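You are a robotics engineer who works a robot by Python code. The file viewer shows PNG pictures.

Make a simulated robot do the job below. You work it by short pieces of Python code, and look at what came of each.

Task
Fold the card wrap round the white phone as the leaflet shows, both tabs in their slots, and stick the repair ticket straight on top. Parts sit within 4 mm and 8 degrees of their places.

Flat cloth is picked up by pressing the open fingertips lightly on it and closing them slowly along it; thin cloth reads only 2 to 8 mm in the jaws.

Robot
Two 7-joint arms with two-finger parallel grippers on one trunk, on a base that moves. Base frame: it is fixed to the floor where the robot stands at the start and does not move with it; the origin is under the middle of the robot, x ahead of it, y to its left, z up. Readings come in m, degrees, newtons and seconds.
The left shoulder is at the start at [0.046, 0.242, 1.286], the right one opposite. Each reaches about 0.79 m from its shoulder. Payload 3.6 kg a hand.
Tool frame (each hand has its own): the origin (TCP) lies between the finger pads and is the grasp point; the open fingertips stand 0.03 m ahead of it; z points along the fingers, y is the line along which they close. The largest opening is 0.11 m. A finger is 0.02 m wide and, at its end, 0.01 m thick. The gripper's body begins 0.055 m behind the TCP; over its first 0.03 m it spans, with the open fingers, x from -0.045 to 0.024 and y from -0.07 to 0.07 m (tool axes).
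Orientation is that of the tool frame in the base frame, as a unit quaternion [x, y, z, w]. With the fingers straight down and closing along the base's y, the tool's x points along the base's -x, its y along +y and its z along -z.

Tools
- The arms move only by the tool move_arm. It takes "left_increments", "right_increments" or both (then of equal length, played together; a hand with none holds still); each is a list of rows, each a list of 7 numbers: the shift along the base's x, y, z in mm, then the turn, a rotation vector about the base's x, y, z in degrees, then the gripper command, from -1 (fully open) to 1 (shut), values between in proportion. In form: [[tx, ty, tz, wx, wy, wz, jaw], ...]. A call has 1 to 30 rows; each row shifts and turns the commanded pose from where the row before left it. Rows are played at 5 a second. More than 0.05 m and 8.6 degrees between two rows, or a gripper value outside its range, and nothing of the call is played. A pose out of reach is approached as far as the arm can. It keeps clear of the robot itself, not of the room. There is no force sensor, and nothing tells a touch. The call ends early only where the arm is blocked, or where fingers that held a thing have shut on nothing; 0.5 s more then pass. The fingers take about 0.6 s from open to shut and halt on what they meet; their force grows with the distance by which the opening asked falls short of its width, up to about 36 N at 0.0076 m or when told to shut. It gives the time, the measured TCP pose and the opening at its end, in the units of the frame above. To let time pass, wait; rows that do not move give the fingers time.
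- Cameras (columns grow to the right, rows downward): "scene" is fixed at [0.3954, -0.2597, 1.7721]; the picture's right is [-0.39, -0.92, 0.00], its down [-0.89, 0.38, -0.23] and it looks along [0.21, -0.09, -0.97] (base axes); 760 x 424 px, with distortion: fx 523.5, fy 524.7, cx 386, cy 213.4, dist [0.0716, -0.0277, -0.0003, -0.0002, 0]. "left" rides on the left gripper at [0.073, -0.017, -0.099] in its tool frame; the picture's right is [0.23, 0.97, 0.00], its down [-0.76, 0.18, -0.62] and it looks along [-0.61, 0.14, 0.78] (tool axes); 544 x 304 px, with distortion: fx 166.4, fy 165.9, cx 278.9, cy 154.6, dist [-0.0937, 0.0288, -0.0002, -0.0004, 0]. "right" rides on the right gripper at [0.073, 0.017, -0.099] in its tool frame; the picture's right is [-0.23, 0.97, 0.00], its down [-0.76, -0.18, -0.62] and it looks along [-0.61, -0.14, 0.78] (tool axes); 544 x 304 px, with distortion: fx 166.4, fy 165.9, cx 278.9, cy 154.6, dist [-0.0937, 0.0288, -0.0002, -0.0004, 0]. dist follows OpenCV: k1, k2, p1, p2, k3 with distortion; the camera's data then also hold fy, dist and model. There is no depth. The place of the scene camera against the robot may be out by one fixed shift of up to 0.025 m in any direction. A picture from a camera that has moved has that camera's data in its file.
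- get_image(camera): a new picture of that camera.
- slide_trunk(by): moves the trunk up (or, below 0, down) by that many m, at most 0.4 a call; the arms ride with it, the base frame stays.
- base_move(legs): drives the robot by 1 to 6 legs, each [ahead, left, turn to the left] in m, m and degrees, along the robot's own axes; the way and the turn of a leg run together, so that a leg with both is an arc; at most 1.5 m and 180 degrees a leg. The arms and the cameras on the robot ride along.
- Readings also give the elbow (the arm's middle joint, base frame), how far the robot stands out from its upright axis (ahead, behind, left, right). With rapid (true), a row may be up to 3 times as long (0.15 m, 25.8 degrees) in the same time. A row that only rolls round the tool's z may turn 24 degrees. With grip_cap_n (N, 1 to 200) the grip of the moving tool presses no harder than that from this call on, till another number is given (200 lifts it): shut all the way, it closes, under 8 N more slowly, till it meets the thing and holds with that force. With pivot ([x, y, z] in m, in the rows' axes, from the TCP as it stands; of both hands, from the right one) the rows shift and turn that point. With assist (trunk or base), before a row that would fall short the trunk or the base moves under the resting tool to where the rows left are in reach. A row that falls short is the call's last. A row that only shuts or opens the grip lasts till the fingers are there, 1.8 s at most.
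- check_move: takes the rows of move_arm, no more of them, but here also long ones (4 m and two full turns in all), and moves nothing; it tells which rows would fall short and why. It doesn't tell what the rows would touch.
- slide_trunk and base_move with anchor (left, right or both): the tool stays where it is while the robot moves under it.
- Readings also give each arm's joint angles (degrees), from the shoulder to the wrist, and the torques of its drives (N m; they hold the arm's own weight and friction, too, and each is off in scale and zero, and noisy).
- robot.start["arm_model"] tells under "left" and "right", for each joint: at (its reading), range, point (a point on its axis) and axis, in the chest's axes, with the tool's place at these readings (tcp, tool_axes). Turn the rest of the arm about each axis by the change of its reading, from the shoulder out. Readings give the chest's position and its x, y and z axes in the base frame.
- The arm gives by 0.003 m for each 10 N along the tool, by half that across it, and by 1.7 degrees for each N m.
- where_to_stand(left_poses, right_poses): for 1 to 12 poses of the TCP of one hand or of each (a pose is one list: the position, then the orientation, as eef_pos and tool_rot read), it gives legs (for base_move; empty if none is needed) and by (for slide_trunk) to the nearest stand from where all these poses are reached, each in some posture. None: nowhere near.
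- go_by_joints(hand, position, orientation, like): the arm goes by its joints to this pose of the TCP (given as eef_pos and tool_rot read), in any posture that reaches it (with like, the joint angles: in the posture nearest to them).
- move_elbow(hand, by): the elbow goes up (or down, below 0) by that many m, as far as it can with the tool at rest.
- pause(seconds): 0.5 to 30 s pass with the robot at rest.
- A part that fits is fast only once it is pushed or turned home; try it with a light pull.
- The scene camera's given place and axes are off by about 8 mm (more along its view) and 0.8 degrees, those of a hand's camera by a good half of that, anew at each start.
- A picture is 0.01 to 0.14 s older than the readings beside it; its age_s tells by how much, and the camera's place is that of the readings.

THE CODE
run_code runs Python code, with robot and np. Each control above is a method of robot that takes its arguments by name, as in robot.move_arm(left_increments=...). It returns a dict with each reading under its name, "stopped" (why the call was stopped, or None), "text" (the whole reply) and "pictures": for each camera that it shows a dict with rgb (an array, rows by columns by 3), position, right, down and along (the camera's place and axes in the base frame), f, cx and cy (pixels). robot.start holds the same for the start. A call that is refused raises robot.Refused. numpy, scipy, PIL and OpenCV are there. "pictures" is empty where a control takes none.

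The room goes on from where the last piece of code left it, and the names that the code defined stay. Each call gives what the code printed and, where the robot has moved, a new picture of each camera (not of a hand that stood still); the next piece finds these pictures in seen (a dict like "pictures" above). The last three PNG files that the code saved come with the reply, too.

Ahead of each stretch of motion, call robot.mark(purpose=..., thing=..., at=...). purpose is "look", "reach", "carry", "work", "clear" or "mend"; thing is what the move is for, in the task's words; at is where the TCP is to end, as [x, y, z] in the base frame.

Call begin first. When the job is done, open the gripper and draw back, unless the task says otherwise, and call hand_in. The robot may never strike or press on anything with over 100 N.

Request:
begin()

```text
The code runs in /workdir/runs/start0.
t: 0.0
left_eef_pos: [0.345, -0.042, 1.0401]
left_tool_rot: [0.001, 1.0, 0.0, 0.0]
left_grip_width: 0.11
left_joint angles: [88.9, 6.1, -95.0, 103.9, 116.1, -103.7, 130.8]
left_joint torques: [13.84, -0.32, 7.9, -0.91, -0.07, -0.39, 0.06]
left_elbow: [0.3587, 0.2477, 1.254]
right_eef_pos: [0.1676, -0.5773, 1.0336]
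right_tool_rot: [0.0, 1.0, -0.001, 0.0]
right_grip_width: 0.1102
right_joint angles: [-2.1, 134.5, -64.7, 117.6, -40.4, 24.6, 133.9]
right_joint torques: [2.29, 15.34, 1.59, -0.98, -0.17, 0.15, 0.03]
right_elbow: [0.0816, -0.4815, 1.4818]
trunk travel left (down, up): [-0.4, 0.363]
robot x, y, heading: [-0.0003, 0.0017, 0.2]
stands out: [0.427, 0.278, 0.308, 0.647]
chest position: [0.0263, 0.0005, 1.2868]
chest axes: [[0.9973, 0.0, -0.073], [0.0, 1.0, 0.0002], [0.073, -0.0002, 0.9973]]
at 0 s; pictures: scene, right, left
```

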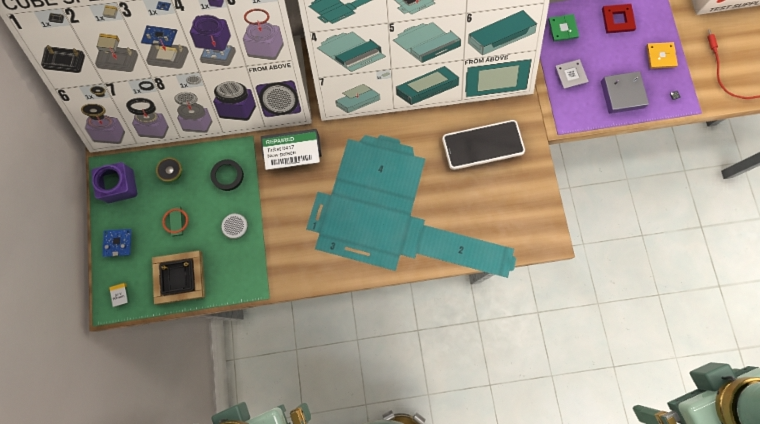

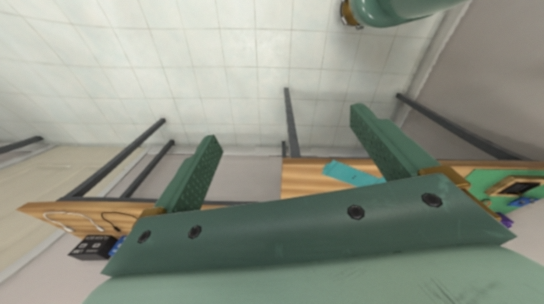

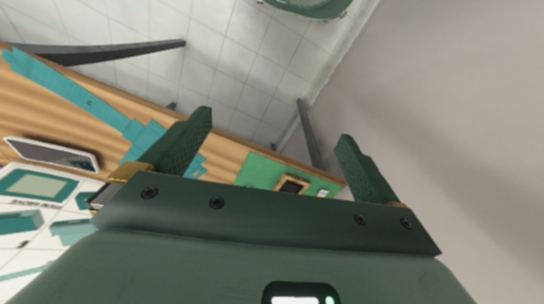

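```python
from PIL import Image
import cv2, json
S=robot.start
print(S.keys())
for k,v in S['pictures'].items():
    print(k,{a:b for a,b in v.items() if a!='rgb'})
print(S['arm_model'])
im=S['pictures']['scene']['rgb']
def crop(im,x0,y0,x1,y1,s,name):
    c=cv2.resize(im[y0:y1,x0:x1],None,fx=s,fy=s,interpolation=cv2.INTER_CUBIC)
    Image.fromarray(c).save(name)
crop(im,290,0,560,130,5,'a.png')
crop(im,250,110,540,290,5,'b.png')
crop(S['pictures']['left']['rgb'],0,30,272,304,4,'c.png')
```

```text
dict_keys(['stopped', 'text', 't', 'left_eef_pos', 'left_tool_rot', 'left_grip_width', 'left_joint angles', 'left_joint torques', 'left_elbow', 'right_eef_pos', 'right_tool_rot', 'right_grip_width', 'right_joint angles', 'right_joint torques', 'right_elbow', 'trunk travel left (down, up)', 'robot x, y, heading', 'stands out', 'chest position', 'chest axes', 'pictures', 'arm_model'])
scene {'position': array([ 0.3954, -0.2597,  1.7721]), 'right': array([-0.3917, -0.9201,  0.    ]), 'down': array([-0.8948,  0.3809, -0.233 ]), 'along': array([ 0.2144, -0.0913, -0.9725]), 'f': 523.5, 'cx': 386.0, 'cy': 213.4, 'fy': 524.7, 'dist': array([ 0.0716, -0.0277, -0.0003, -0.0002,  0.    ]), 'model': 'radial', 'age_s': 0.086}
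right {'position': array([ 0.0928, -0.5603,  1.1324]), 'right': array([2.266e-01, 9.740e-01, 8.000e-04]), 'down': array([ 0.7619, -0.1777,  0.6228]), 'along': array([ 0.6068, -0.1405, -0.7823]), 'f': 166.4, 'cx': 278.9, 'cy': 154.6, 'fy': 165.9, 'dist': array([-0.0937,  0.0288, -0.0002, -0.0004,  0.    ]), 'model': 'radial', 'age_s': 0.023}
left {'position': array([ 0.2728, -0.0612,  1.1383]), 'right': array([-0.2275,  0.9737, -0.    ]), 'down': array([0.7622, 0.1781, 0.6224]), 'along': array([ 0.6061,  0.1416, -0.7827]), 'f': 166.4, 'cx': 278.9, 'cy': 154.6, 'fy': 165.9, 'dist': array([-0.0937,  0.0288, -0.0002, -0.0004,  0.    ]), 'model': 'radial', 'age_s': 0.046}
{'left': {'at': [88.92, 6.08, -95.0, 103.88, 116.1, -103.74, 130.77], 'range': [[-66.0, 170.0], [-23.0, 147.0], [-147.0, 147.0], [2.0, 144.0], [-164.0, 164.0], [-164.0, 164.0], [-172.0, 172.0]], 'point': [[0.0195, 0.174, 0.0002], [0.0195, 0.242, 0.0002], [0.1126, 0.2519, -0.0015], [0.3328, 0.2462, -0.0081], [0.349, 0.1513, -0.0168], [0.322, -0.0421, -0.0329], [0.326, -0.0421, -0.0877]], 'axis': [[0.0, -1.0, 0.0002], [0.0185, 0.0002, 0.9998], [-0.9942, -0.1058, 0.0184], [-0.0276, 0.0864, -0.9959], [0.1377, 0.9871, 0.0819], [-0.6906, 0.5656, 0.4508], [-0.0729, 0.0005, 0.9973]], 'slides': [False, False, False, False, False, False, False], 'tcp': [0.3358, -0.0421, -0.2224], 'tool_axes': [[-0.9973, 0.0, -0.0729], [0.0, 1.0, -0.0005], [0.0729, -0.0005, -0.9973]]}, 'right': {'at': [-2.09, 134.52, -64.7, 117.6, -40.38, 24.57, 133.93], 'range': [[-66.0, 170.0], [-23.0, 147.0], [-147.0, 147.0], [2.0, 144.0], [-164.0, 164.0], [-164.0, 164.0], [-172.0, 172.0]], 'point': [[0.0195, -0.1734, 0.0003], [0.0195, -0.2414, 0.0003], [0.0219, -0.3081, 0.0659], [0.0392, -0.4823, 0.1998], [0.0772, -0.5306, 0.1252], [0.145, -0.576,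 -0.0528], [0.1491, -0.576, -0.1077]], 'axis': [[0.0, -1.0, 0.0002], [-0.9993, 0.0, 0.0361], [0.0253, -0.7128, 0.7009], [0.9145, 0.2998, 0.2719], [0.3462, -0.2318, -0.9091], [0.6588, 0.601, -0.4525], [0.074, 0.0003, -0.9973]], 'slides': [False, False, False, False, False, False, False], 'tcp': [0.1591, -0.576, -0.2423], 'tool_axes': [[-0.9973, -0.0002, -0.074], [-0.0002, 1.0, 0.0003], [0.074, 0.0003, -0.9973]]}}
at 0 s; pictures: a.png, b.png, c.png
```

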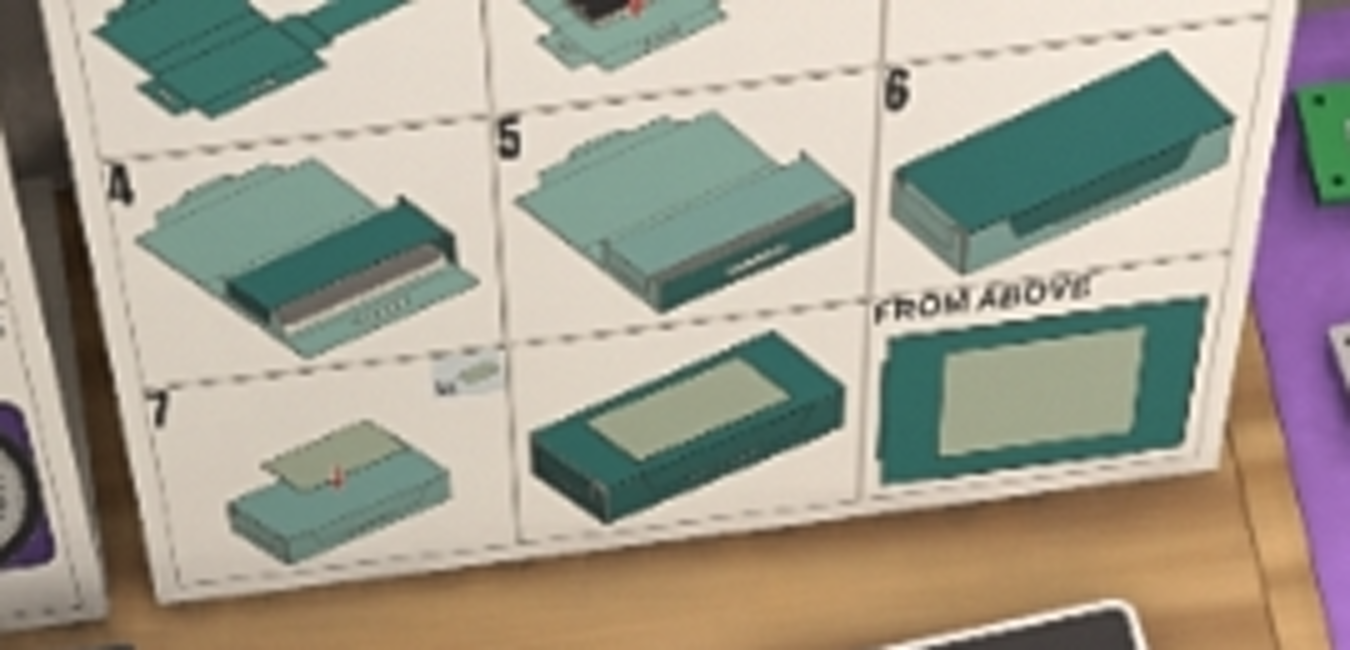

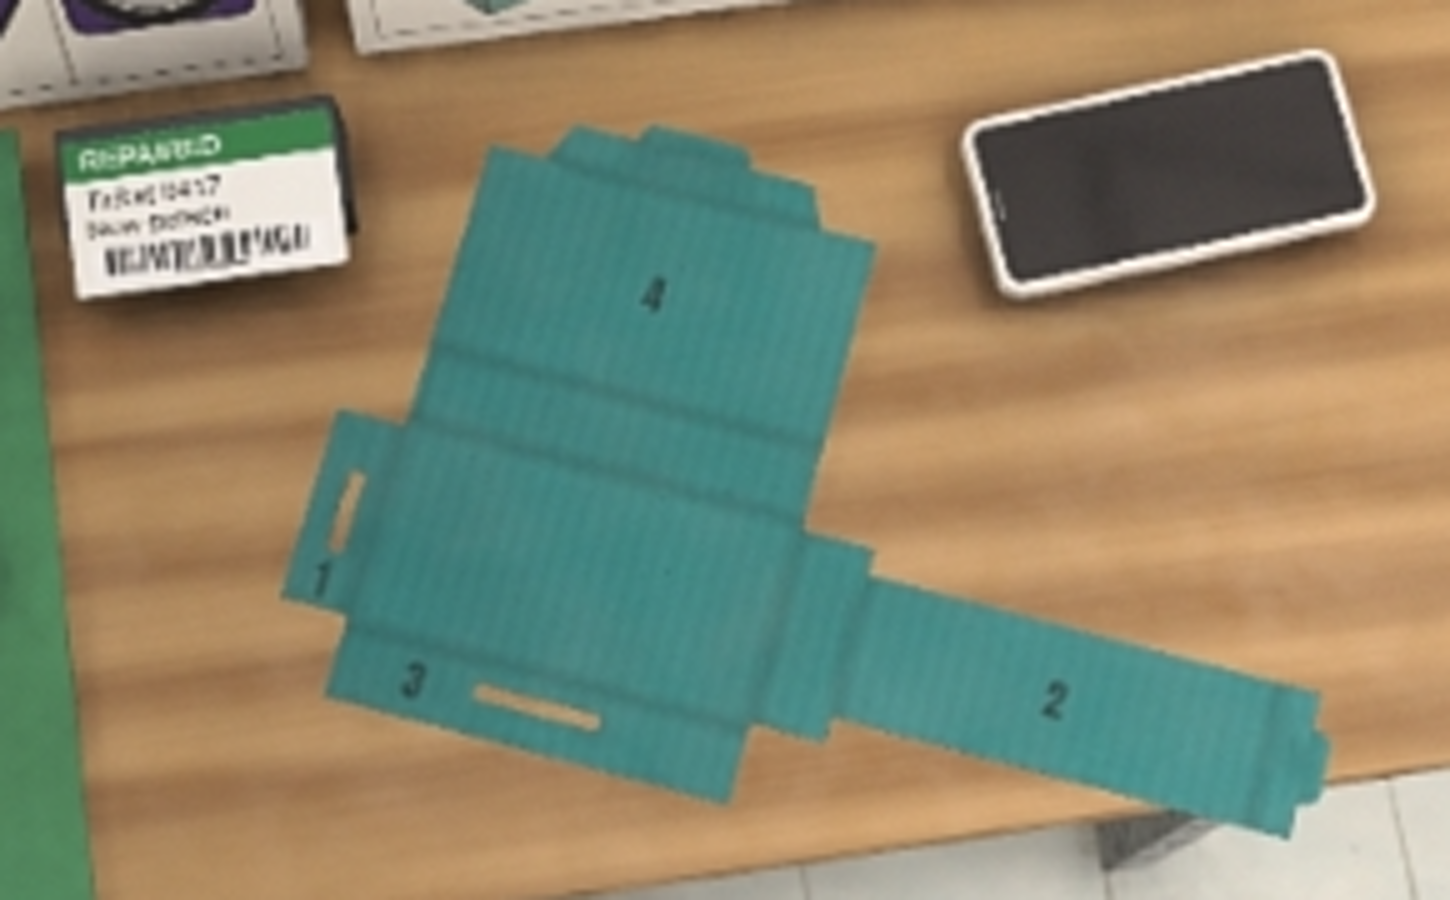

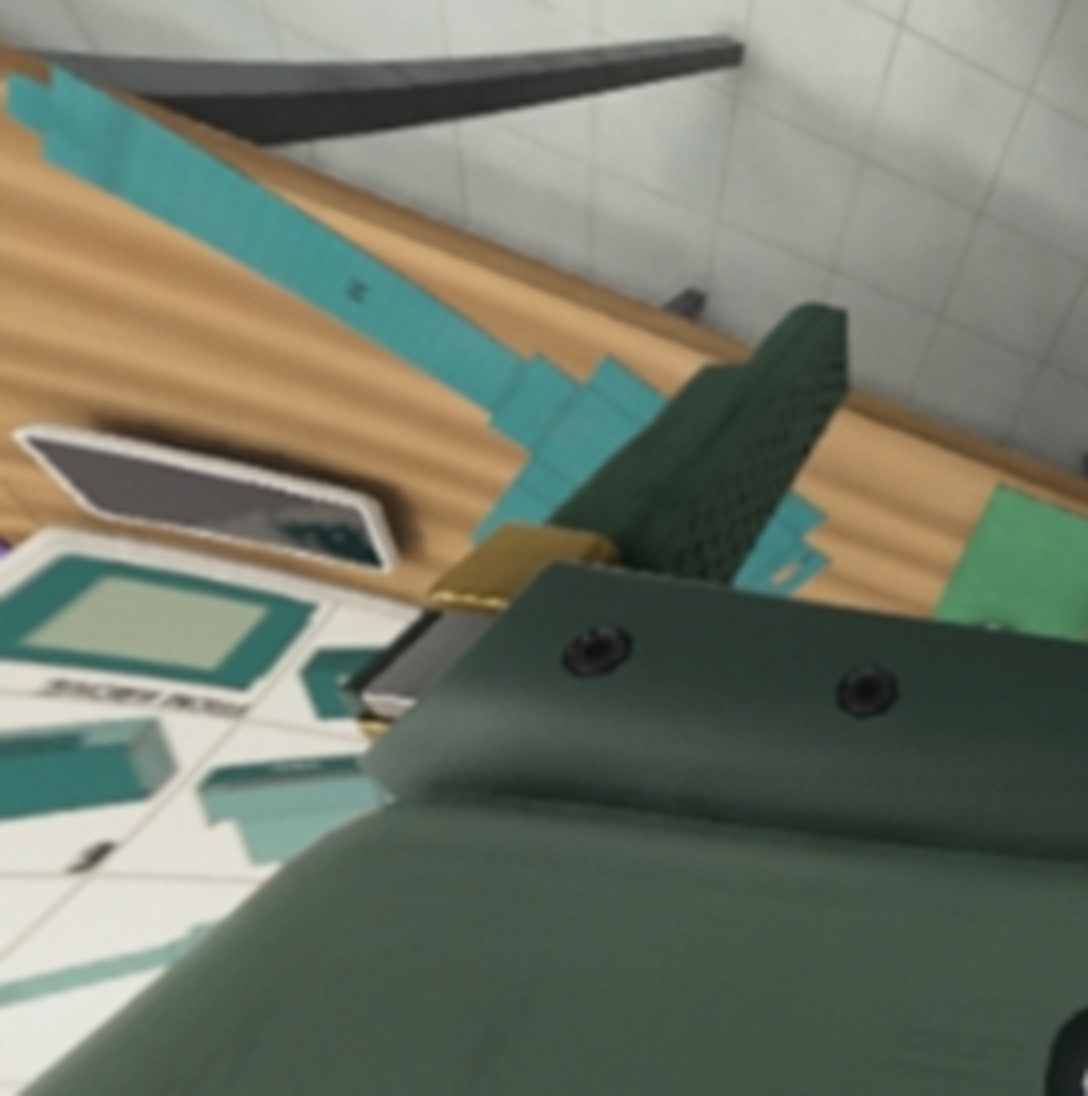

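```python
from scipy.spatial.transform import Rotation as Rot
np.set_printoptions(precision=4,suppress=True,linewidth=160)
def Kof(c): return np.array([[c['f'],0,c['cx']],[0,c['fy'],c['cy']],[0,0,1.]])
def Rof(c):
    M=np.array([c['right'],c['down'],c['along']],float)
    u,s,vt=np.linalg.svd(M); return u@vt
def ray(c,uv):
    p=cv2.undistortPointsIter(np.array(uv,float).reshape(-1,1,2),Kof(c),np.array(c['dist']),None,None,(3,100,1e-10)).reshape(-1,2)
    d=np.c_[p,np.ones(len(p))]@Rof(c)
    return d/np.linalg.norm(d,axis=1)[:,None]
def onz(c,uv,z):
    d=ray(c,uv); o=np.array(c['position'])
    return o+d*((z-o[2])/d[:,2])[:,None]
def proj(c,P):
    P=np.array(P,float).reshape(-1,3)
    q=(P-c['position'])@Rof(c).T
    x=q[:,0]/q[:,2];y=q[:,1]/q[:,2];k1,k2,p1,p2,k3=c['dist']
    r2=x*x+y*y;g=1+k1*r2+k2*r2*r2+k3*r2**3
    u=x*g+2*p1*x*y+p2*(r2+2*x*x);v=y*g+p1*(r2+2*y*y)+2*p2*x*y
    o=np.c_[u*c['f']+c['cx'],v*c['fy']+c['cy']]
    o[q[:,2]<=0.005]=-1e4
    return o
def tri(obs):
    A=np.zeros((3,3));b=np.zeros(3)
    for c,uv in obs:
        d=ray(c,uv)[0];M=np.eye(3)-np.outer(d,d);A+=M;b+=M@c['position']
    p=np.linalg.solve(A,b)
    return p,[np.round(proj(c,p)[0]-uv,1) for c,uv in obs]
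sc=S['pictures']['scene'];lc=S['pictures']['left'];rc=S['pictures']['right']
def un(p,x0,y0,s): return np.array([(p[0]+.5)/s-.5+x0,(p[1]+.5)/s-.5+y0])
pairs=[((1290,840),(57,64)),((1320,692),(45,160)),((826,743),(538,352)),((730,805),(608,355)),((326,694),(828,518)),((281,597),(832,563)),((874,549),(488,422)),((806,528),(530,455))]
for a,b in pairs:
    print(tri([(sc,un(a,250,110,5)),(lc,un(b,0,30,4))]))
crop(rc['rgb'],260,130,420,220,8,'c.png')
crop(im,350,125,430,170,14,'a.png')
crop(im,480,230,530,285,14,'b.png')
```

```text
(array([ 0.4092, -0.513 ,  0.7893]), [array([0.3, 0.3]), array([0.8, 0.6])])
(array([ 0.4552, -0.5473,  0.7915]), [array([0.1, 0.1]), array([0.3, 0.2])])
(array([ 0.5129, -0.3673,  0.7847]), [array([-0.9, -0.5]), array([-0.7, -0.7])])
(array([ 0.5059, -0.3242,  0.7841]), [array([-1.1, -0.6]), array([-0.8, -0.8])])
(array([ 0.606 , -0.1963,  0.7845]), [array([-2.7, -0.4]), array([-1.5, -1.1])])
(array([ 0.6468, -0.1941,  0.7883]), [array([-2.8, -0.3]), array([-1.5, -1. ])])
(array([ 0.5737, -0.4148,  0.7873]), [array([-0.6, -0.3]), array([-0.5, -0.4])])
(array([ 0.5919, -0.3925,  0.7906]), [array([-1.3, -0.6]), array([-0.9, -0.8])])
at 0 s; pictures: c.png, a.png, b.png
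```

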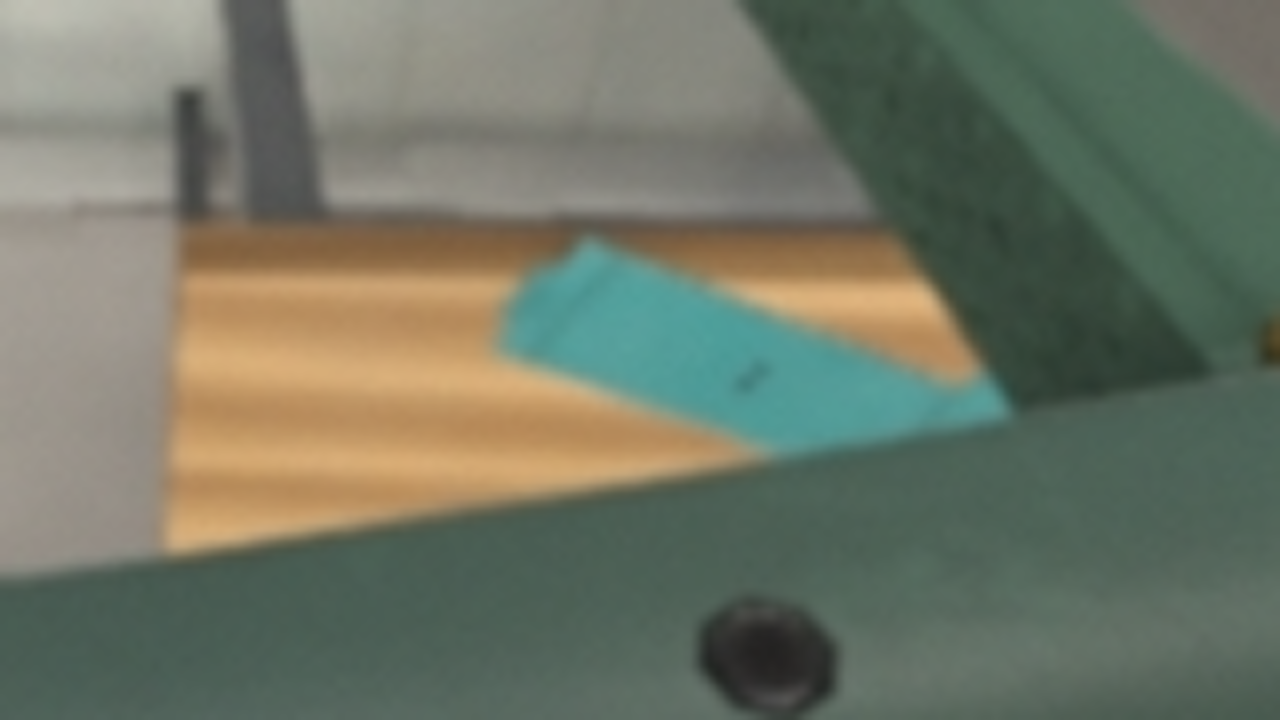

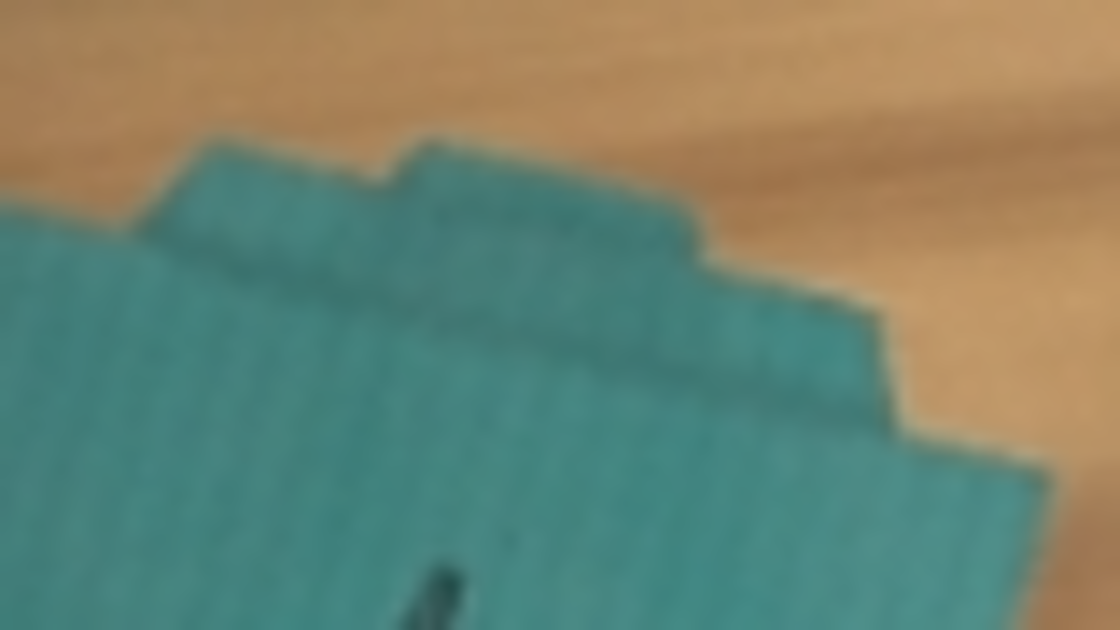

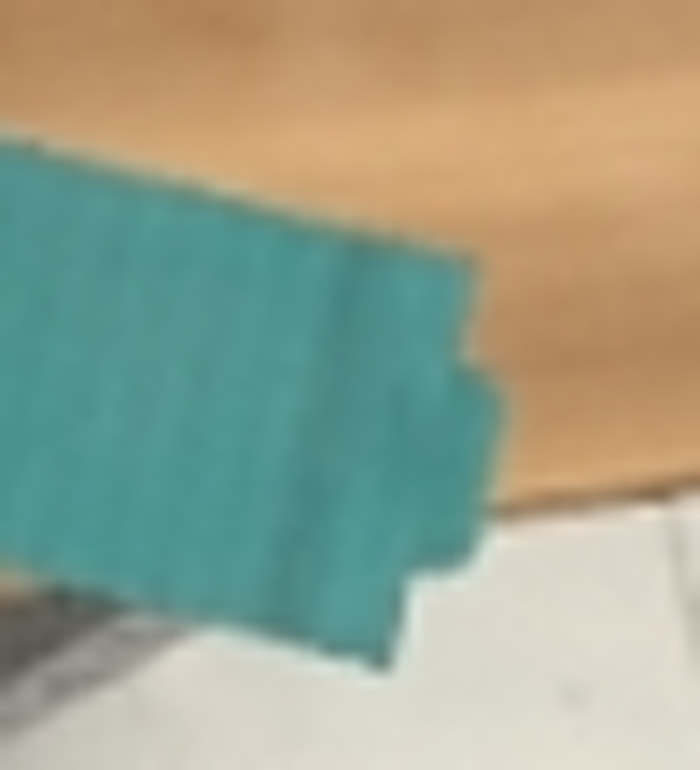

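```python
def ortho(c,z,x0,x1,y0,y1,res=0.0005,grid=0.05,name=None,img=None):
    xs=np.arange(x1,x0,-res);ys=np.arange(y1,y0,-res)
    X,Y=np.meshgrid(xs,ys,indexing='ij')
    uv=proj(c,np.c_[X.ravel(),Y.ravel(),np.full(X.size,z)]).astype(np.float32)
    o=cv2.remap(c['rgb'] if img is None else img,uv[:,0].reshape(X.shape),uv[:,1].reshape(X.shape),cv2.INTER_CUBIC)
    o=np.ascontiguousarray(o)
    if grid:
        for x in np.arange(np.ceil(x0/grid)*grid,x1,grid):
            r=int(round((x1-x)/res)); cv2.putText(o,'%.2f'%x,(0,r),0,0.45,(255,255,0),1)
            for y in np.arange(np.ceil(y0/grid)*grid,y1,grid):
                cc=int(round((y1-y)/res)); cv2.drawMarker(o,(cc,r),(255,0,0),0,7,1)
        for y in np.arange(np.ceil(y0/grid)*grid,y1,grid):
            cv2.putText(o,'%.2f'%y,(int((y1-y)/res)-15,12),0,0.45,(255,255,0),1)
    if name: Image.fromarray(o).save(name)
    return o
r=robot.get_image(camera='scene');print(r.keys())
ims=[robot.get_image(camera='scene')['pictures']['scene']['rgb'].astype(float) for i in range(4)]
print(np.std(ims,axis=0).mean())
ortho(sc,0.787,0.35,0.9,-0.75,-0.05,name='a.png')
pts={'4TL':(490,146),'4TR':(877,242),'4cL':(432,350),'4cR':(826,445),'bTL':(406,425),'bTR':(806,528),'bBL':(349,615),'bBR':(752,724),'3L':(326,694),'3R':(730,805),'1T':(338,409),'1B':(281,597),'2wT':(874,549),'2wB':(826,743),'2sT':(870,576),'2sB':(834,717),'2eT':(1320,692),'2eB':(1290,840),'2cT':(1283,682),'2cB':(1253,830)}
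W0={k:onz(sc,un(p,250,110,5),0.787)[0] for k,p in pts.items()}
ex=W0['bBR']-W0['bBL'];ex/=np.linalg.norm(ex);ey=np.cross([0,0,1],ex);c0=(W0['bTL']+W0['bTR']+W0['bBL']+W0['bBR'])/4
print(c0,ex,ey,np.degrees(np.arctan2(ey[1],ey[0])))
for k,p in W0.items(): print(k,p,np.round(1000*np.array([(p-c0)@ex,(p-c0)@ey]),1))
```

```text
dict_keys(['stopped', 'text', 'taken', 'pictures'])
0.603169292876832
[ 0.6091 -0.307   0.787 ] [-0.6203 -0.7843  0.    ] [ 0.7843 -0.6203  0.    ] -38.34146046732634
4TL [ 0.7834 -0.3415  0.787 ] [-81.1 158.1]
4TR [ 0.686  -0.4675  0.787 ] [ 78.1 159.8]
4cL [ 0.7137 -0.2885  0.787 ] [-79.4  70.5]
4cR [ 0.6178 -0.4154  0.787 ] [79.6 74.1]
bTL [ 0.6893 -0.2679  0.787 ] [-80.5  38.7]
bTR [ 0.5905 -0.3949  0.787 ] [80.4 39.9]
bBL [ 0.6278 -0.22    0.787 ] [-79.9 -39.3]
bBR [ 0.5287 -0.3453  0.787 ] [ 79.9 -39.3]
3L [ 0.6028 -0.2009  0.787 ] [-79.4 -70.8]
3R [ 0.5037 -0.3255  0.787 ] [ 79.8 -71.2]
1T [ 0.7057 -0.2459  0.787 ] [-107.9   37.8]
1B [ 0.6446 -0.1986  0.787 ] [-107.   -39.4]
2wT [ 0.5726 -0.4157  0.787 ] [107.8  38.8]
2wB [ 0.511  -0.3683  0.787 ] [108.9 -38.9]
2sT [ 0.5635 -0.4099  0.787 ] [109.   28.1]
2sB [ 0.5189 -0.3751  0.787 ] [109.3 -28.5]
2eT [ 0.4558 -0.5485  0.787 ] [284.5  29.6]
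2eB [ 0.41   -0.5133  0.787 ] [285.3 -28.2]
2cT [ 0.4647 -0.5374  0.787 ] [270.3  29.6]
2cB [ 0.4187 -0.5022  0.787 ] [271.2 -28.2]
at 0 s; pictures: a.png
```

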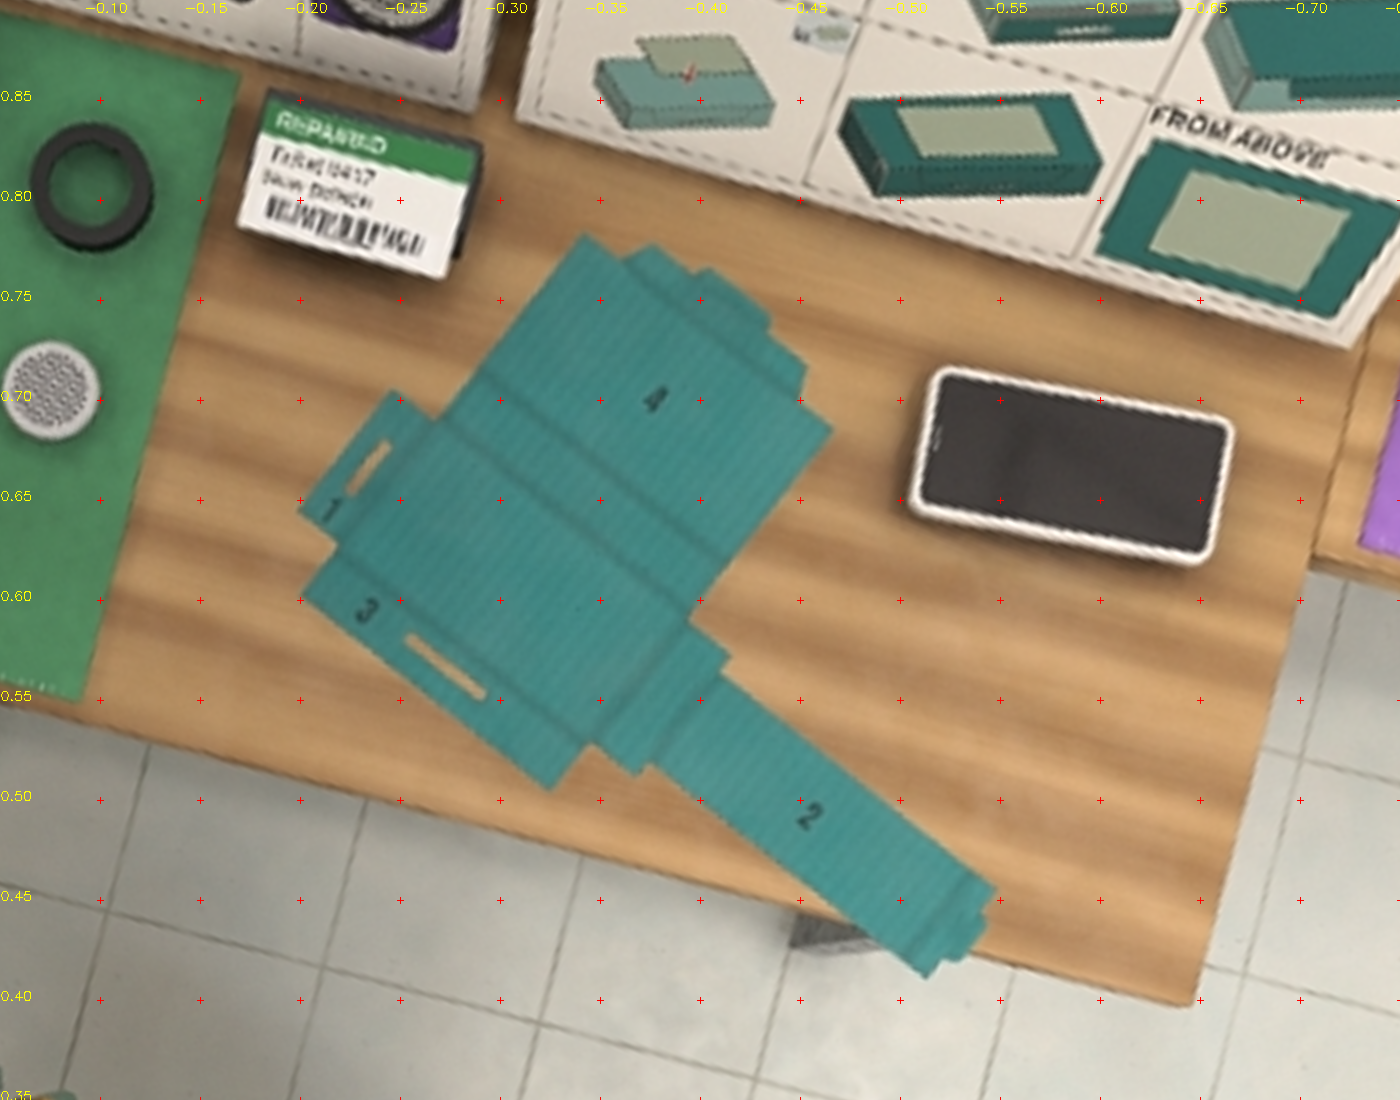

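```python
print('floor wall line',onz(sc,[(222,325),(232,405)],0.0))
print('table corners',onz(sc,[(90,331),(574,258),(540,100)],0.785))
print('legs', onz(lc,[(185,42),(300,100)],0.0), onz(rc,[(286,88),(398,95),(163,121)],0.0))
# phone corners
for a,b in [((965,128),(392,570)),((1008,297),(372,497)),((1378,218),(17,432)),((1328,48),(90,513))]:
    print(tri([(sc,un(a,250,110,5)),(lc,un(b,0,30,4))]))
# leaflet
for a,b in [((880,484),(315,603)),((1186,445),(55,552)),((941,456),(268,608)),((1135,431),(110,574)),((1145,327),(22,645)),((946,354),(213,672)),((897,90),(92,857))]:
    print(tri([(sc,un(a,290,0,5)),(lc,un(b,0,30,4))]))
avg=np.mean(ims,axis=0).astype(np.uint8)
crop(avg,300,0,470,75,9,'a.png')
crop(avg,250,120,335,180,14,'b.png')
crop(lc['rgb'][::-1,::-1].copy(),424,0,544,190,7,'c.png')
```

```text
floor wall line [[0.651  0.2164 0.    ]
 [0.405  0.2651 0.    ]]
table corners [[ 0.6218  0.2237  0.785 ]
 [ 0.3949 -0.6445  0.785 ]
 [ 0.7076 -0.7317  0.785 ]]
legs [[ 0.4509 -0.5886  0.    ]
 [ 0.6444  0.1771  0.    ]] [[ 0.4275 -0.5886  0.    ]
 [ 0.6371  0.1774  0.    ]
 [ 0.4401 -1.5656  0.    ]]
(array([ 0.709 , -0.5107,  0.8139]), [array([-1.1, -0.5]), array([-0.8, -0.5])])
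(array([ 0.6413, -0.4994,  0.8071]), [array([-0.9, -0.5]), array([-0.8, -0.5])])
(array([ 0.6127, -0.6384,  0.8199]), [array([-1.6, -1. ]), array([-3. , -1.3])])
(array([ 0.6806, -0.6524,  0.8206]), [array([-0.6, -0.4]), array([-0.9, -0.4])])
(array([ 0.7645, -0.5865,  0.814 ]), [array([-0.7, -0.3]), array([-0.6, -0.3])])
(array([ 0.7308, -0.7027,  0.817 ]), [array([-0.8, -0.4]), array([-1.1, -0.4])])
(array([ 0.7636, -0.6093,  0.8229]), [array([-1.5, -0.7]), array([-1.3, -0.6])])
(array([ 0.744 , -0.6844,  0.8208]), [array([-1.4, -0.8]), array([-1.9, -0.7])])
(array([ 0.7648, -0.6865,  0.8649]), [array([-1.6, -0.8]), array([-2.4, -0.7])])
(array([ 0.785 , -0.6126,  0.8648]), [array([-1.9, -0.8]), array([-1.9, -0.7])])
(array([ 0.8419, -0.6019,  0.9588]), [array([-2.3, -0.9]), array([-2.9, -0.5])])
at 0 s; pictures: a.png, b.png, c.png
```

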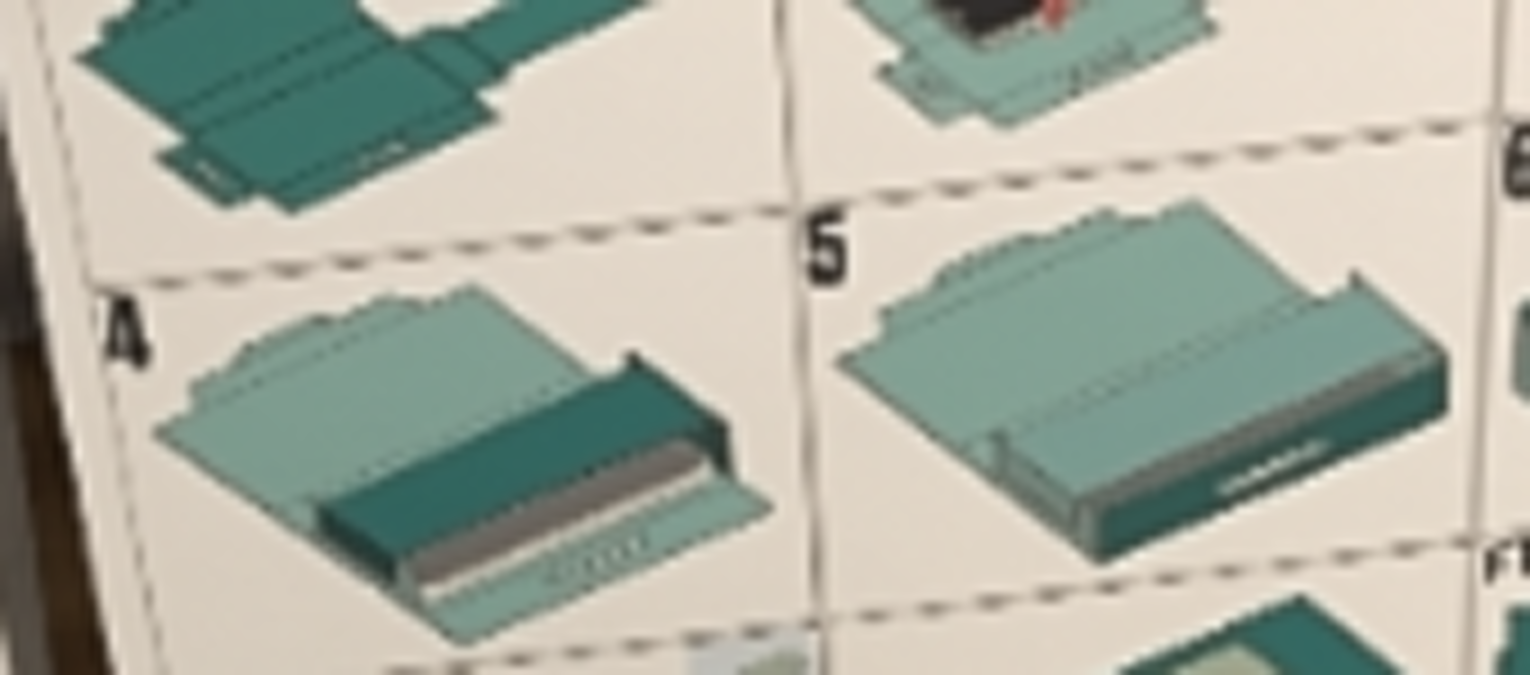

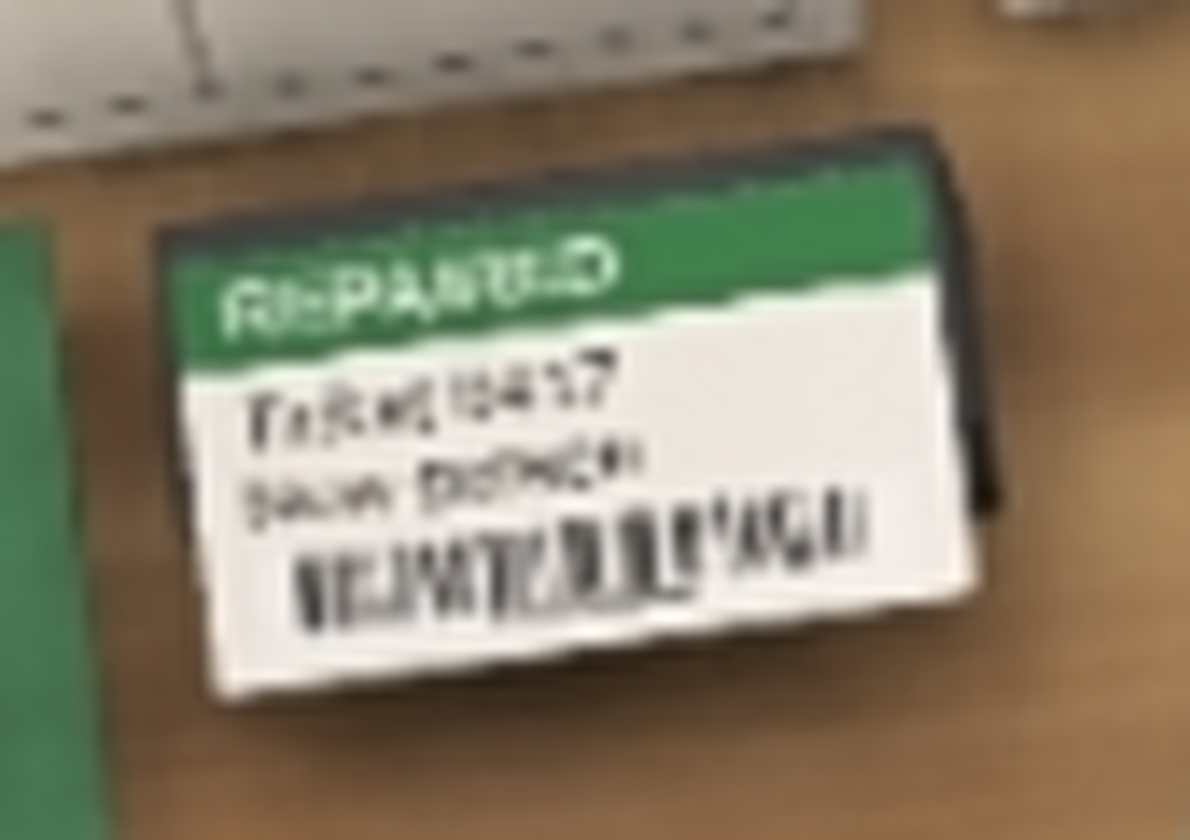

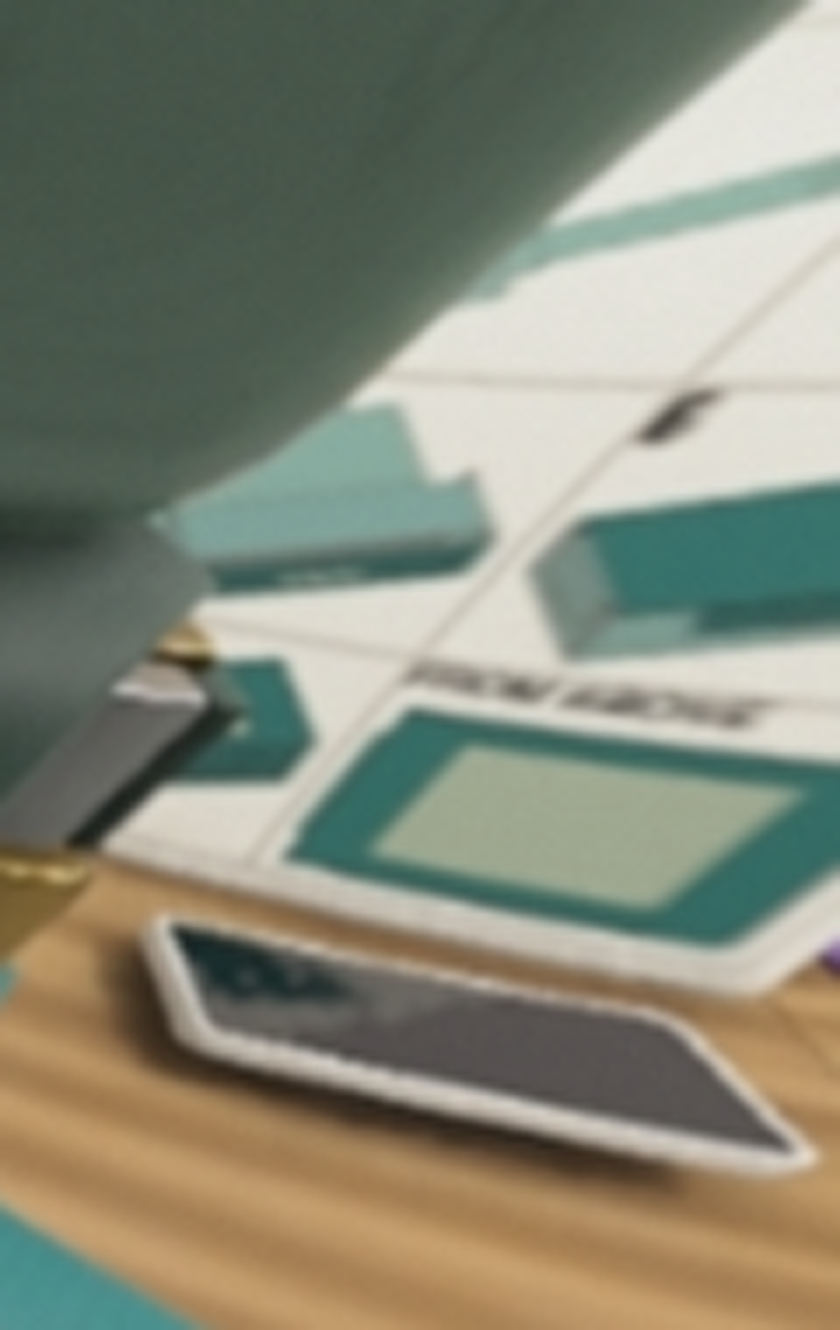

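```python
from scipy.optimize import least_squares
from scipy.spatial.transform import Slerp
AM=S['arm_model']
def fk_chest(h,q):
    m=AM[h];R=np.eye(3);t=np.zeros(3);P=[]
    for i in range(7):
        a=np.array(m['axis'][i]);a/=np.linalg.norm(a);p=np.array(m['point'][i])
        P.append(R@p+t)
        Ri=cv2.Rodrigues(a*np.radians(q[i]-m['at'][i]))[0]
        t=R@(p-Ri@p)+t;R=R@Ri
    return R@np.array(m['tcp'])+t,R@np.array(m['tool_axes']).T,P
def chest_of(st): return np.array(st['chest position']),np.array(st['chest axes']).T
for h in('left','right'):
    p,R,P=fk_chest(h,S[h+'_joint angles']);cp,cR=chest_of(S)
    print(cp+cR@p,Rot.from_matrix(cR@R).as_quat(),cp+cR@P[3])
def chest_at(x,y,hd,dz=0):
    Rz=Rot.from_euler('z',hd,degrees=True).as_matrix();cp,cR=chest_of(S)
    return np.array([x,y,dz])+Rz@cp,Rz@cR
def ik(h,p,R,chest,q0,wm=0.02):
    cp,cR=chest;pt=cR.T@(p-cp);Rt=cR.T@R;rg=np.array(AM[h]['range']);mid=rg.mean(1);hw=(rg[:,1]-rg[:,0])/2
    def f(q):
        a,B,P=fk_chest(h,q)
        return np.r_[(a-pt)*100,cv2.Rodrigues(B@Rt.T)[0].ravel()*20,wm*((q-mid)/hw)**3*3,0.0005*(q-q0)]
    s=least_squares(f,np.clip(q0,rg[:,0]+1,rg[:,1]-1),bounds=(rg[:,0],rg[:,1]),max_nfev=60,x_scale=30)
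    return s.x,np.linalg.norm(s.fun[:6]),cp+cR@fk_chest(h,s.x)[2][3]
Z=np.array([0,0,1.])
def Rzx(z,x):
    z=np.array(z,float);z/=np.linalg.norm(z);x=np.array(x,float);x=x-z*(x@z);x/=np.linalg.norm(x)
    return np.c_[x,np.cross(z,x),z]
def Rzy(z,y):
    z=np.array(z,float);z/=np.linalg.norm(z);y=np.array(y,float);y=y-z*(y@z);y/=np.linalg.norm(y)
    return np.c_[np.cross(y,z),y,z]
U=ex.copy();V=ey.copy();C=c0.copy()
def Wp(u,v,z): return C+U*u/1000+V*v/1000+Z*z/1000
sd=lambda a:np.sin(np.radians(a));cd=lambda a:np.cos(np.radians(a))
A_=np.array([cd(-14),sd(-14),0])
cands={'right':[('phone',np.array([0.66,-0.575,0.84]),Rzx(-Z,[-.19,-.98,0])),('place',Wp(0,0,32),Rzx(-Z,U)),('strapend',Wp(290,0,30),Rzx(-Z,-V)),('strapside',Wp(250,-40,20),Rzx(V*.8-Z*.6,U)),('strapside2',Wp(0,-40,150),Rzx(V,Z)),('lid',Wp(0,185,30),Rzx(-Z,U)),('hold',Wp(40,0,40),Rzx(-Z-U*.6,U)),('tab4',Wp(0,-60,40),Rzx(-Z+V*.7,U))],
'left':[('wall1',Wp(-115,0,30),Rzx(-Z,-V)),('wall1t',Wp(-115,0,30),Rzx(-Z+U*.7,-V)),('wall1c',Wp(-115,0,30),Rzx(-Z+U*.5,-U)),('high',Wp(0,0,200),Rzx(U,-V)),('wall3',Wp(0,-75,30),Rzx(-Z,-U)),('ticket',np.array([0.74,-0.22,0.85]),Rzy(A_*.94-Z*.34,-Z))]}
for st in [(0.16,-0.19,-14,0),(0.19,-0.15,-25,0),(0.19,-0.15,-25,-0.08)]:
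    print(st)
    for h in cands:
        for n,p,R in cands[h]:
            q,e,el=ik(h,p,R,chest_at(*st),np.array(S[h+'_joint angles']))
            print('  ',h,n,np.round(q),round(e,2),np.round(el,2))
```

```text
[ 0.3448 -0.0415  1.0404] [-0.0004  1.     -0.0004 -0.0004] [0.3576 0.2468 1.2544]
[ 0.1672 -0.5753  1.0333] [-0.0004  1.      0.0005  0.0002] [ 0.08   -0.4819  1.483 ]
(0.16, -0.19, -14, 0)
   right phone [  72.   17. -103.   34. -106.   73.   85.] 0.0 [ 0.4  -0.57  1.16]
   right place [  68.    2. -104.   58. -128.   76.  156.] 0.0 [ 0.42 -0.48  1.14]
   right strapend [-66. 147.  10. 118.  65. -20. 123.] 7.73 [ 0.36 -0.66  1.35]
   right strapside [-11.  24. -42. 108. -24. -81.  19.] 0.0 [ 0.06 -0.53  1.  ]
   right strapside2 [ -66.  147.   50.  131. -164.   74.  104.] 27.34 [ 0.37 -0.65  1.36]
   right lid [  68.   -8.  -93.   11. -115.   65.  119.] 5.1 [ 0.43 -0.43  1.15]
   right hold [  89.    9. -147.   86.   16.   -9.   88.] 0.0 [ 0.44 -0.54  1.23]
   right tab4 [ -14.  -23.   -6.   85. -164.   14.   67.] 14.95 [ 0.12 -0.3   1.  ]
   left wall1 [ 62.  11. -88.  54.  89. -82.  46.] 0.0 [0.53 0.   1.12]
   left wall1t [ 57.   5. -58.  22. 113. -89.   5.] 0.0 [ 0.51 -0.03  1.11]
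   left wall1c [ 58.  11. -73.  38. 112. -82. -74.] 0.0 [0.52 0.   1.11]
   left high [  46.    1.  -26.   40.  148. -122.   31.] 0.0 [ 0.48 -0.03  1.07]
   left wall3 [ 60.  12. -96.  80.  83. -86. -14.] 0.0 [0.52 0.01 1.11]
   left ticket [ 17.   1. -29.  71. -48. -33. 169.] 0.0 [0.35 0.   0.99]
(0.19, -0.15, -25, 0)
   right phone [  68.    0.  -78.   11. -129.   76.   66.] 1.13 [ 0.4  -0.48  1.15]
   right place [  68.   -4. -106.   55. -127.   76.  149.] 0.0 [ 0.4  -0.46  1.14]
   right strapend [-66. 147.  14. 115.  75. -21. 102.] 8.92 [ 0.3  -0.65  1.35]
   right strapside [ -6.  29. -46. 107. -22. -73.  12.] 0.0 [ 0.05 -0.49  1.  ]
   right strapside2 [-66. 147.  38. 138.  19. -76. -26.] 26.32 [ 0.3  -0.64  1.36]
   right lid [  67.  -14.  -88.   11. -124.   64.  115.] 6.33 [ 0.41 -0.4   1.15]
   right hold [  50.   22.  -82.   81. -133.   54.  146.] 0.0 [ 0.29 -0.56  1.08]
   right tab4 [ -17.  -23.  -10.   85. -164.   15.   60.] 13.67 [ 0.12 -0.24  1.01]
   left wall1 [ 62.  24. -92.  72.  88. -80.  63.] 0.0 [0.6  0.04 1.13]
   left wall1t [ 47.  27. -64.  60. 113. -77.  23.] 0.0 [0.57 0.07 1.08]
   left wall1c [ 53.  29. -75.  65. 107. -72. -58.] 0.0 [0.59 0.07 1.1 ]
   left high [ 39.  21. -45.  66. 157. -91.  18.] 0.0 [0.54 0.05 1.05]
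   left wall3 [ 54.  18. -90.  89.  79. -92.  -1.] 0.0 [0.58 0.02 1.09]
   left ticket [  7.   2. -22.  81. -51. -40. 172.] 0.0 [0.37 0.03 0.98]
(0.19, -0.15, -25, -0.08)
   right phone [  81.   11. -104.   36. -108.   82.   77.] 0.0 [ 0.39 -0.55  1.13]
   right place [  77.    1. -104.   70. -127.   85.  152.] 0.0 [ 0.41 -0.49  1.11]
   right strapend [-66. 147.  22. 115.  89. -34.  99.] 2.23 [ 0.3  -0.64  1.27]
   right strapside [-10.  27. -38. 124. -13. -82.  -0.] 0.0 [ 0.03 -0.48  0.92]
   right strapside2 [ -66.  147.   60.  134. -164.   75.   93.] 24.31 [ 0.31 -0.63  1.29]
   right lid [  74.  -15.  -87.   11. -124.   77.  110.] 4.0 [ 0.43 -0.4   1.11]
   right hold [  56.   26.  -80.   95. -135.   64.  151.] 0.0 [ 0.29 -0.59  1.03]
   right tab4 [  77.   -7. -112.   88. -164.  105.  172.] 3.54 [ 0.42 -0.45  1.11]
   left wall1 [ 71.  29. -93.  85.  97. -89.  72.] 0.0 [0.63 0.05 1.09]
   left wall1t [ 61.  37. -80.  76. 122. -73.  33.] 0.0 [0.61 0.11 1.06]
   left wall1c [ 59.  36. -76.  80. 111. -79. -45.] 0.0 [0.61 0.1  1.06]
   left high [ 46.  29. -53.  81. 161. -78.  22.] 0.0 [0.57 0.09 1.01]
   left wall3 [  63.   22.  -90.  101.   91. -102.    9.] 0.0 [0.6  0.02 1.05]
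   left ticket [  8.   6. -26.  99. -30. -55. 160.] 0.0 [0.39 0.05 0.9 ]
at 0 s; pictures: none, as the robot has not moved
```

```python
LOG=[S]
PICS=[('start',S['pictures'])]
robot.mark(purpose='reach',thing='card wrap and white phone',at=[0.515,-0.344,1.04])
st=robot.base_move(legs=[[0.216,-0.196,-14.2]]);LOG.append(st)
print(st['text']);print(st['pictures'].keys())
```

```text
t: 3.2
left_eef_pos: [0.5136, -0.345, 1.0405]
left_tool_rot: [0.123, 0.992, 0.0, -0.001]
left_grip_width: 0.11
left_joint angles: [88.9, 6.1, -95.0, 103.9, 116.1, -103.7, 130.8]
left_joint torques: [13.73, -0.18, 8.1, -0.57, -0.02, -0.43, 0.08]
left_elbow: [0.5967, -0.0707, 1.2549]
right_eef_pos: [0.2105, -0.8192, 1.0325]
right_tool_rot: [0.124, 0.992, 0.001, -0.001]
right_grip_width: 0.1102
right_joint angles: [-2.1, 134.5, -64.7, 117.6, -40.4, 24.6, 134.0]
right_joint torques: [2.21, 16.05, 1.57, -1.15, -0.11, 0.21, 0.04]
right_elbow: [0.1501, -0.7046, 1.4841]
trunk travel left (down, up): [-0.4, 0.363]
robot x, y, heading: [0.1901, -0.2206, -14.1]
stands out: [0.427, 0.296, 0.308, 0.647]
chest position: [0.2153, -0.2262, 1.2868]
chest axes: [[0.9669, -0.2445, -0.0732], [0.2452, 0.9695, 0.0006], [0.0708, -0.0186, 0.9973]]
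dict_keys([])
at 3 s; pictures: scene, right, left
```

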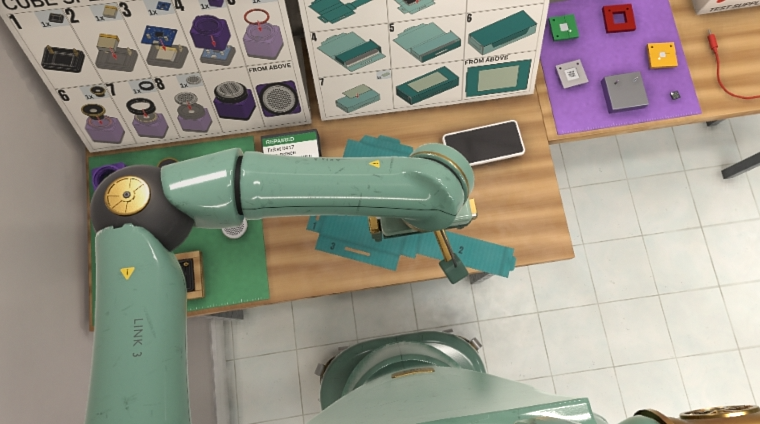

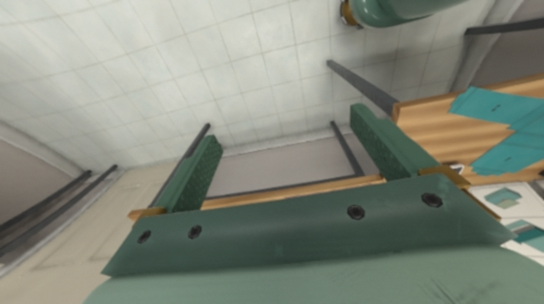

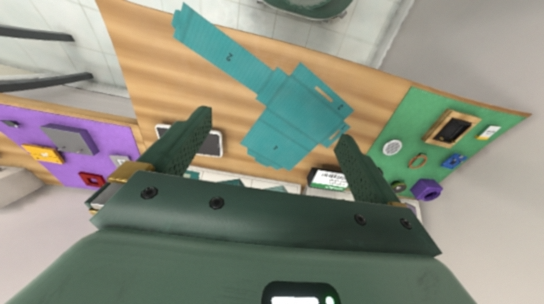

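```python
PICS.append(('base',dict(seen)))
def flip(c): return np.ascontiguousarray(c['rgb'][::-1,::-1])
crop(seen['left']['rgb'],150,0,380,200,6,'a.png')
crop(seen['right']['rgb'],380,60,544,260,6,'b.png')
ortho(seen['left'],0.787,0.35,0.9,-0.75,-0.05,name='c.png');
```

```text
at 3 s; pictures: a.png, b.png, c.png
```

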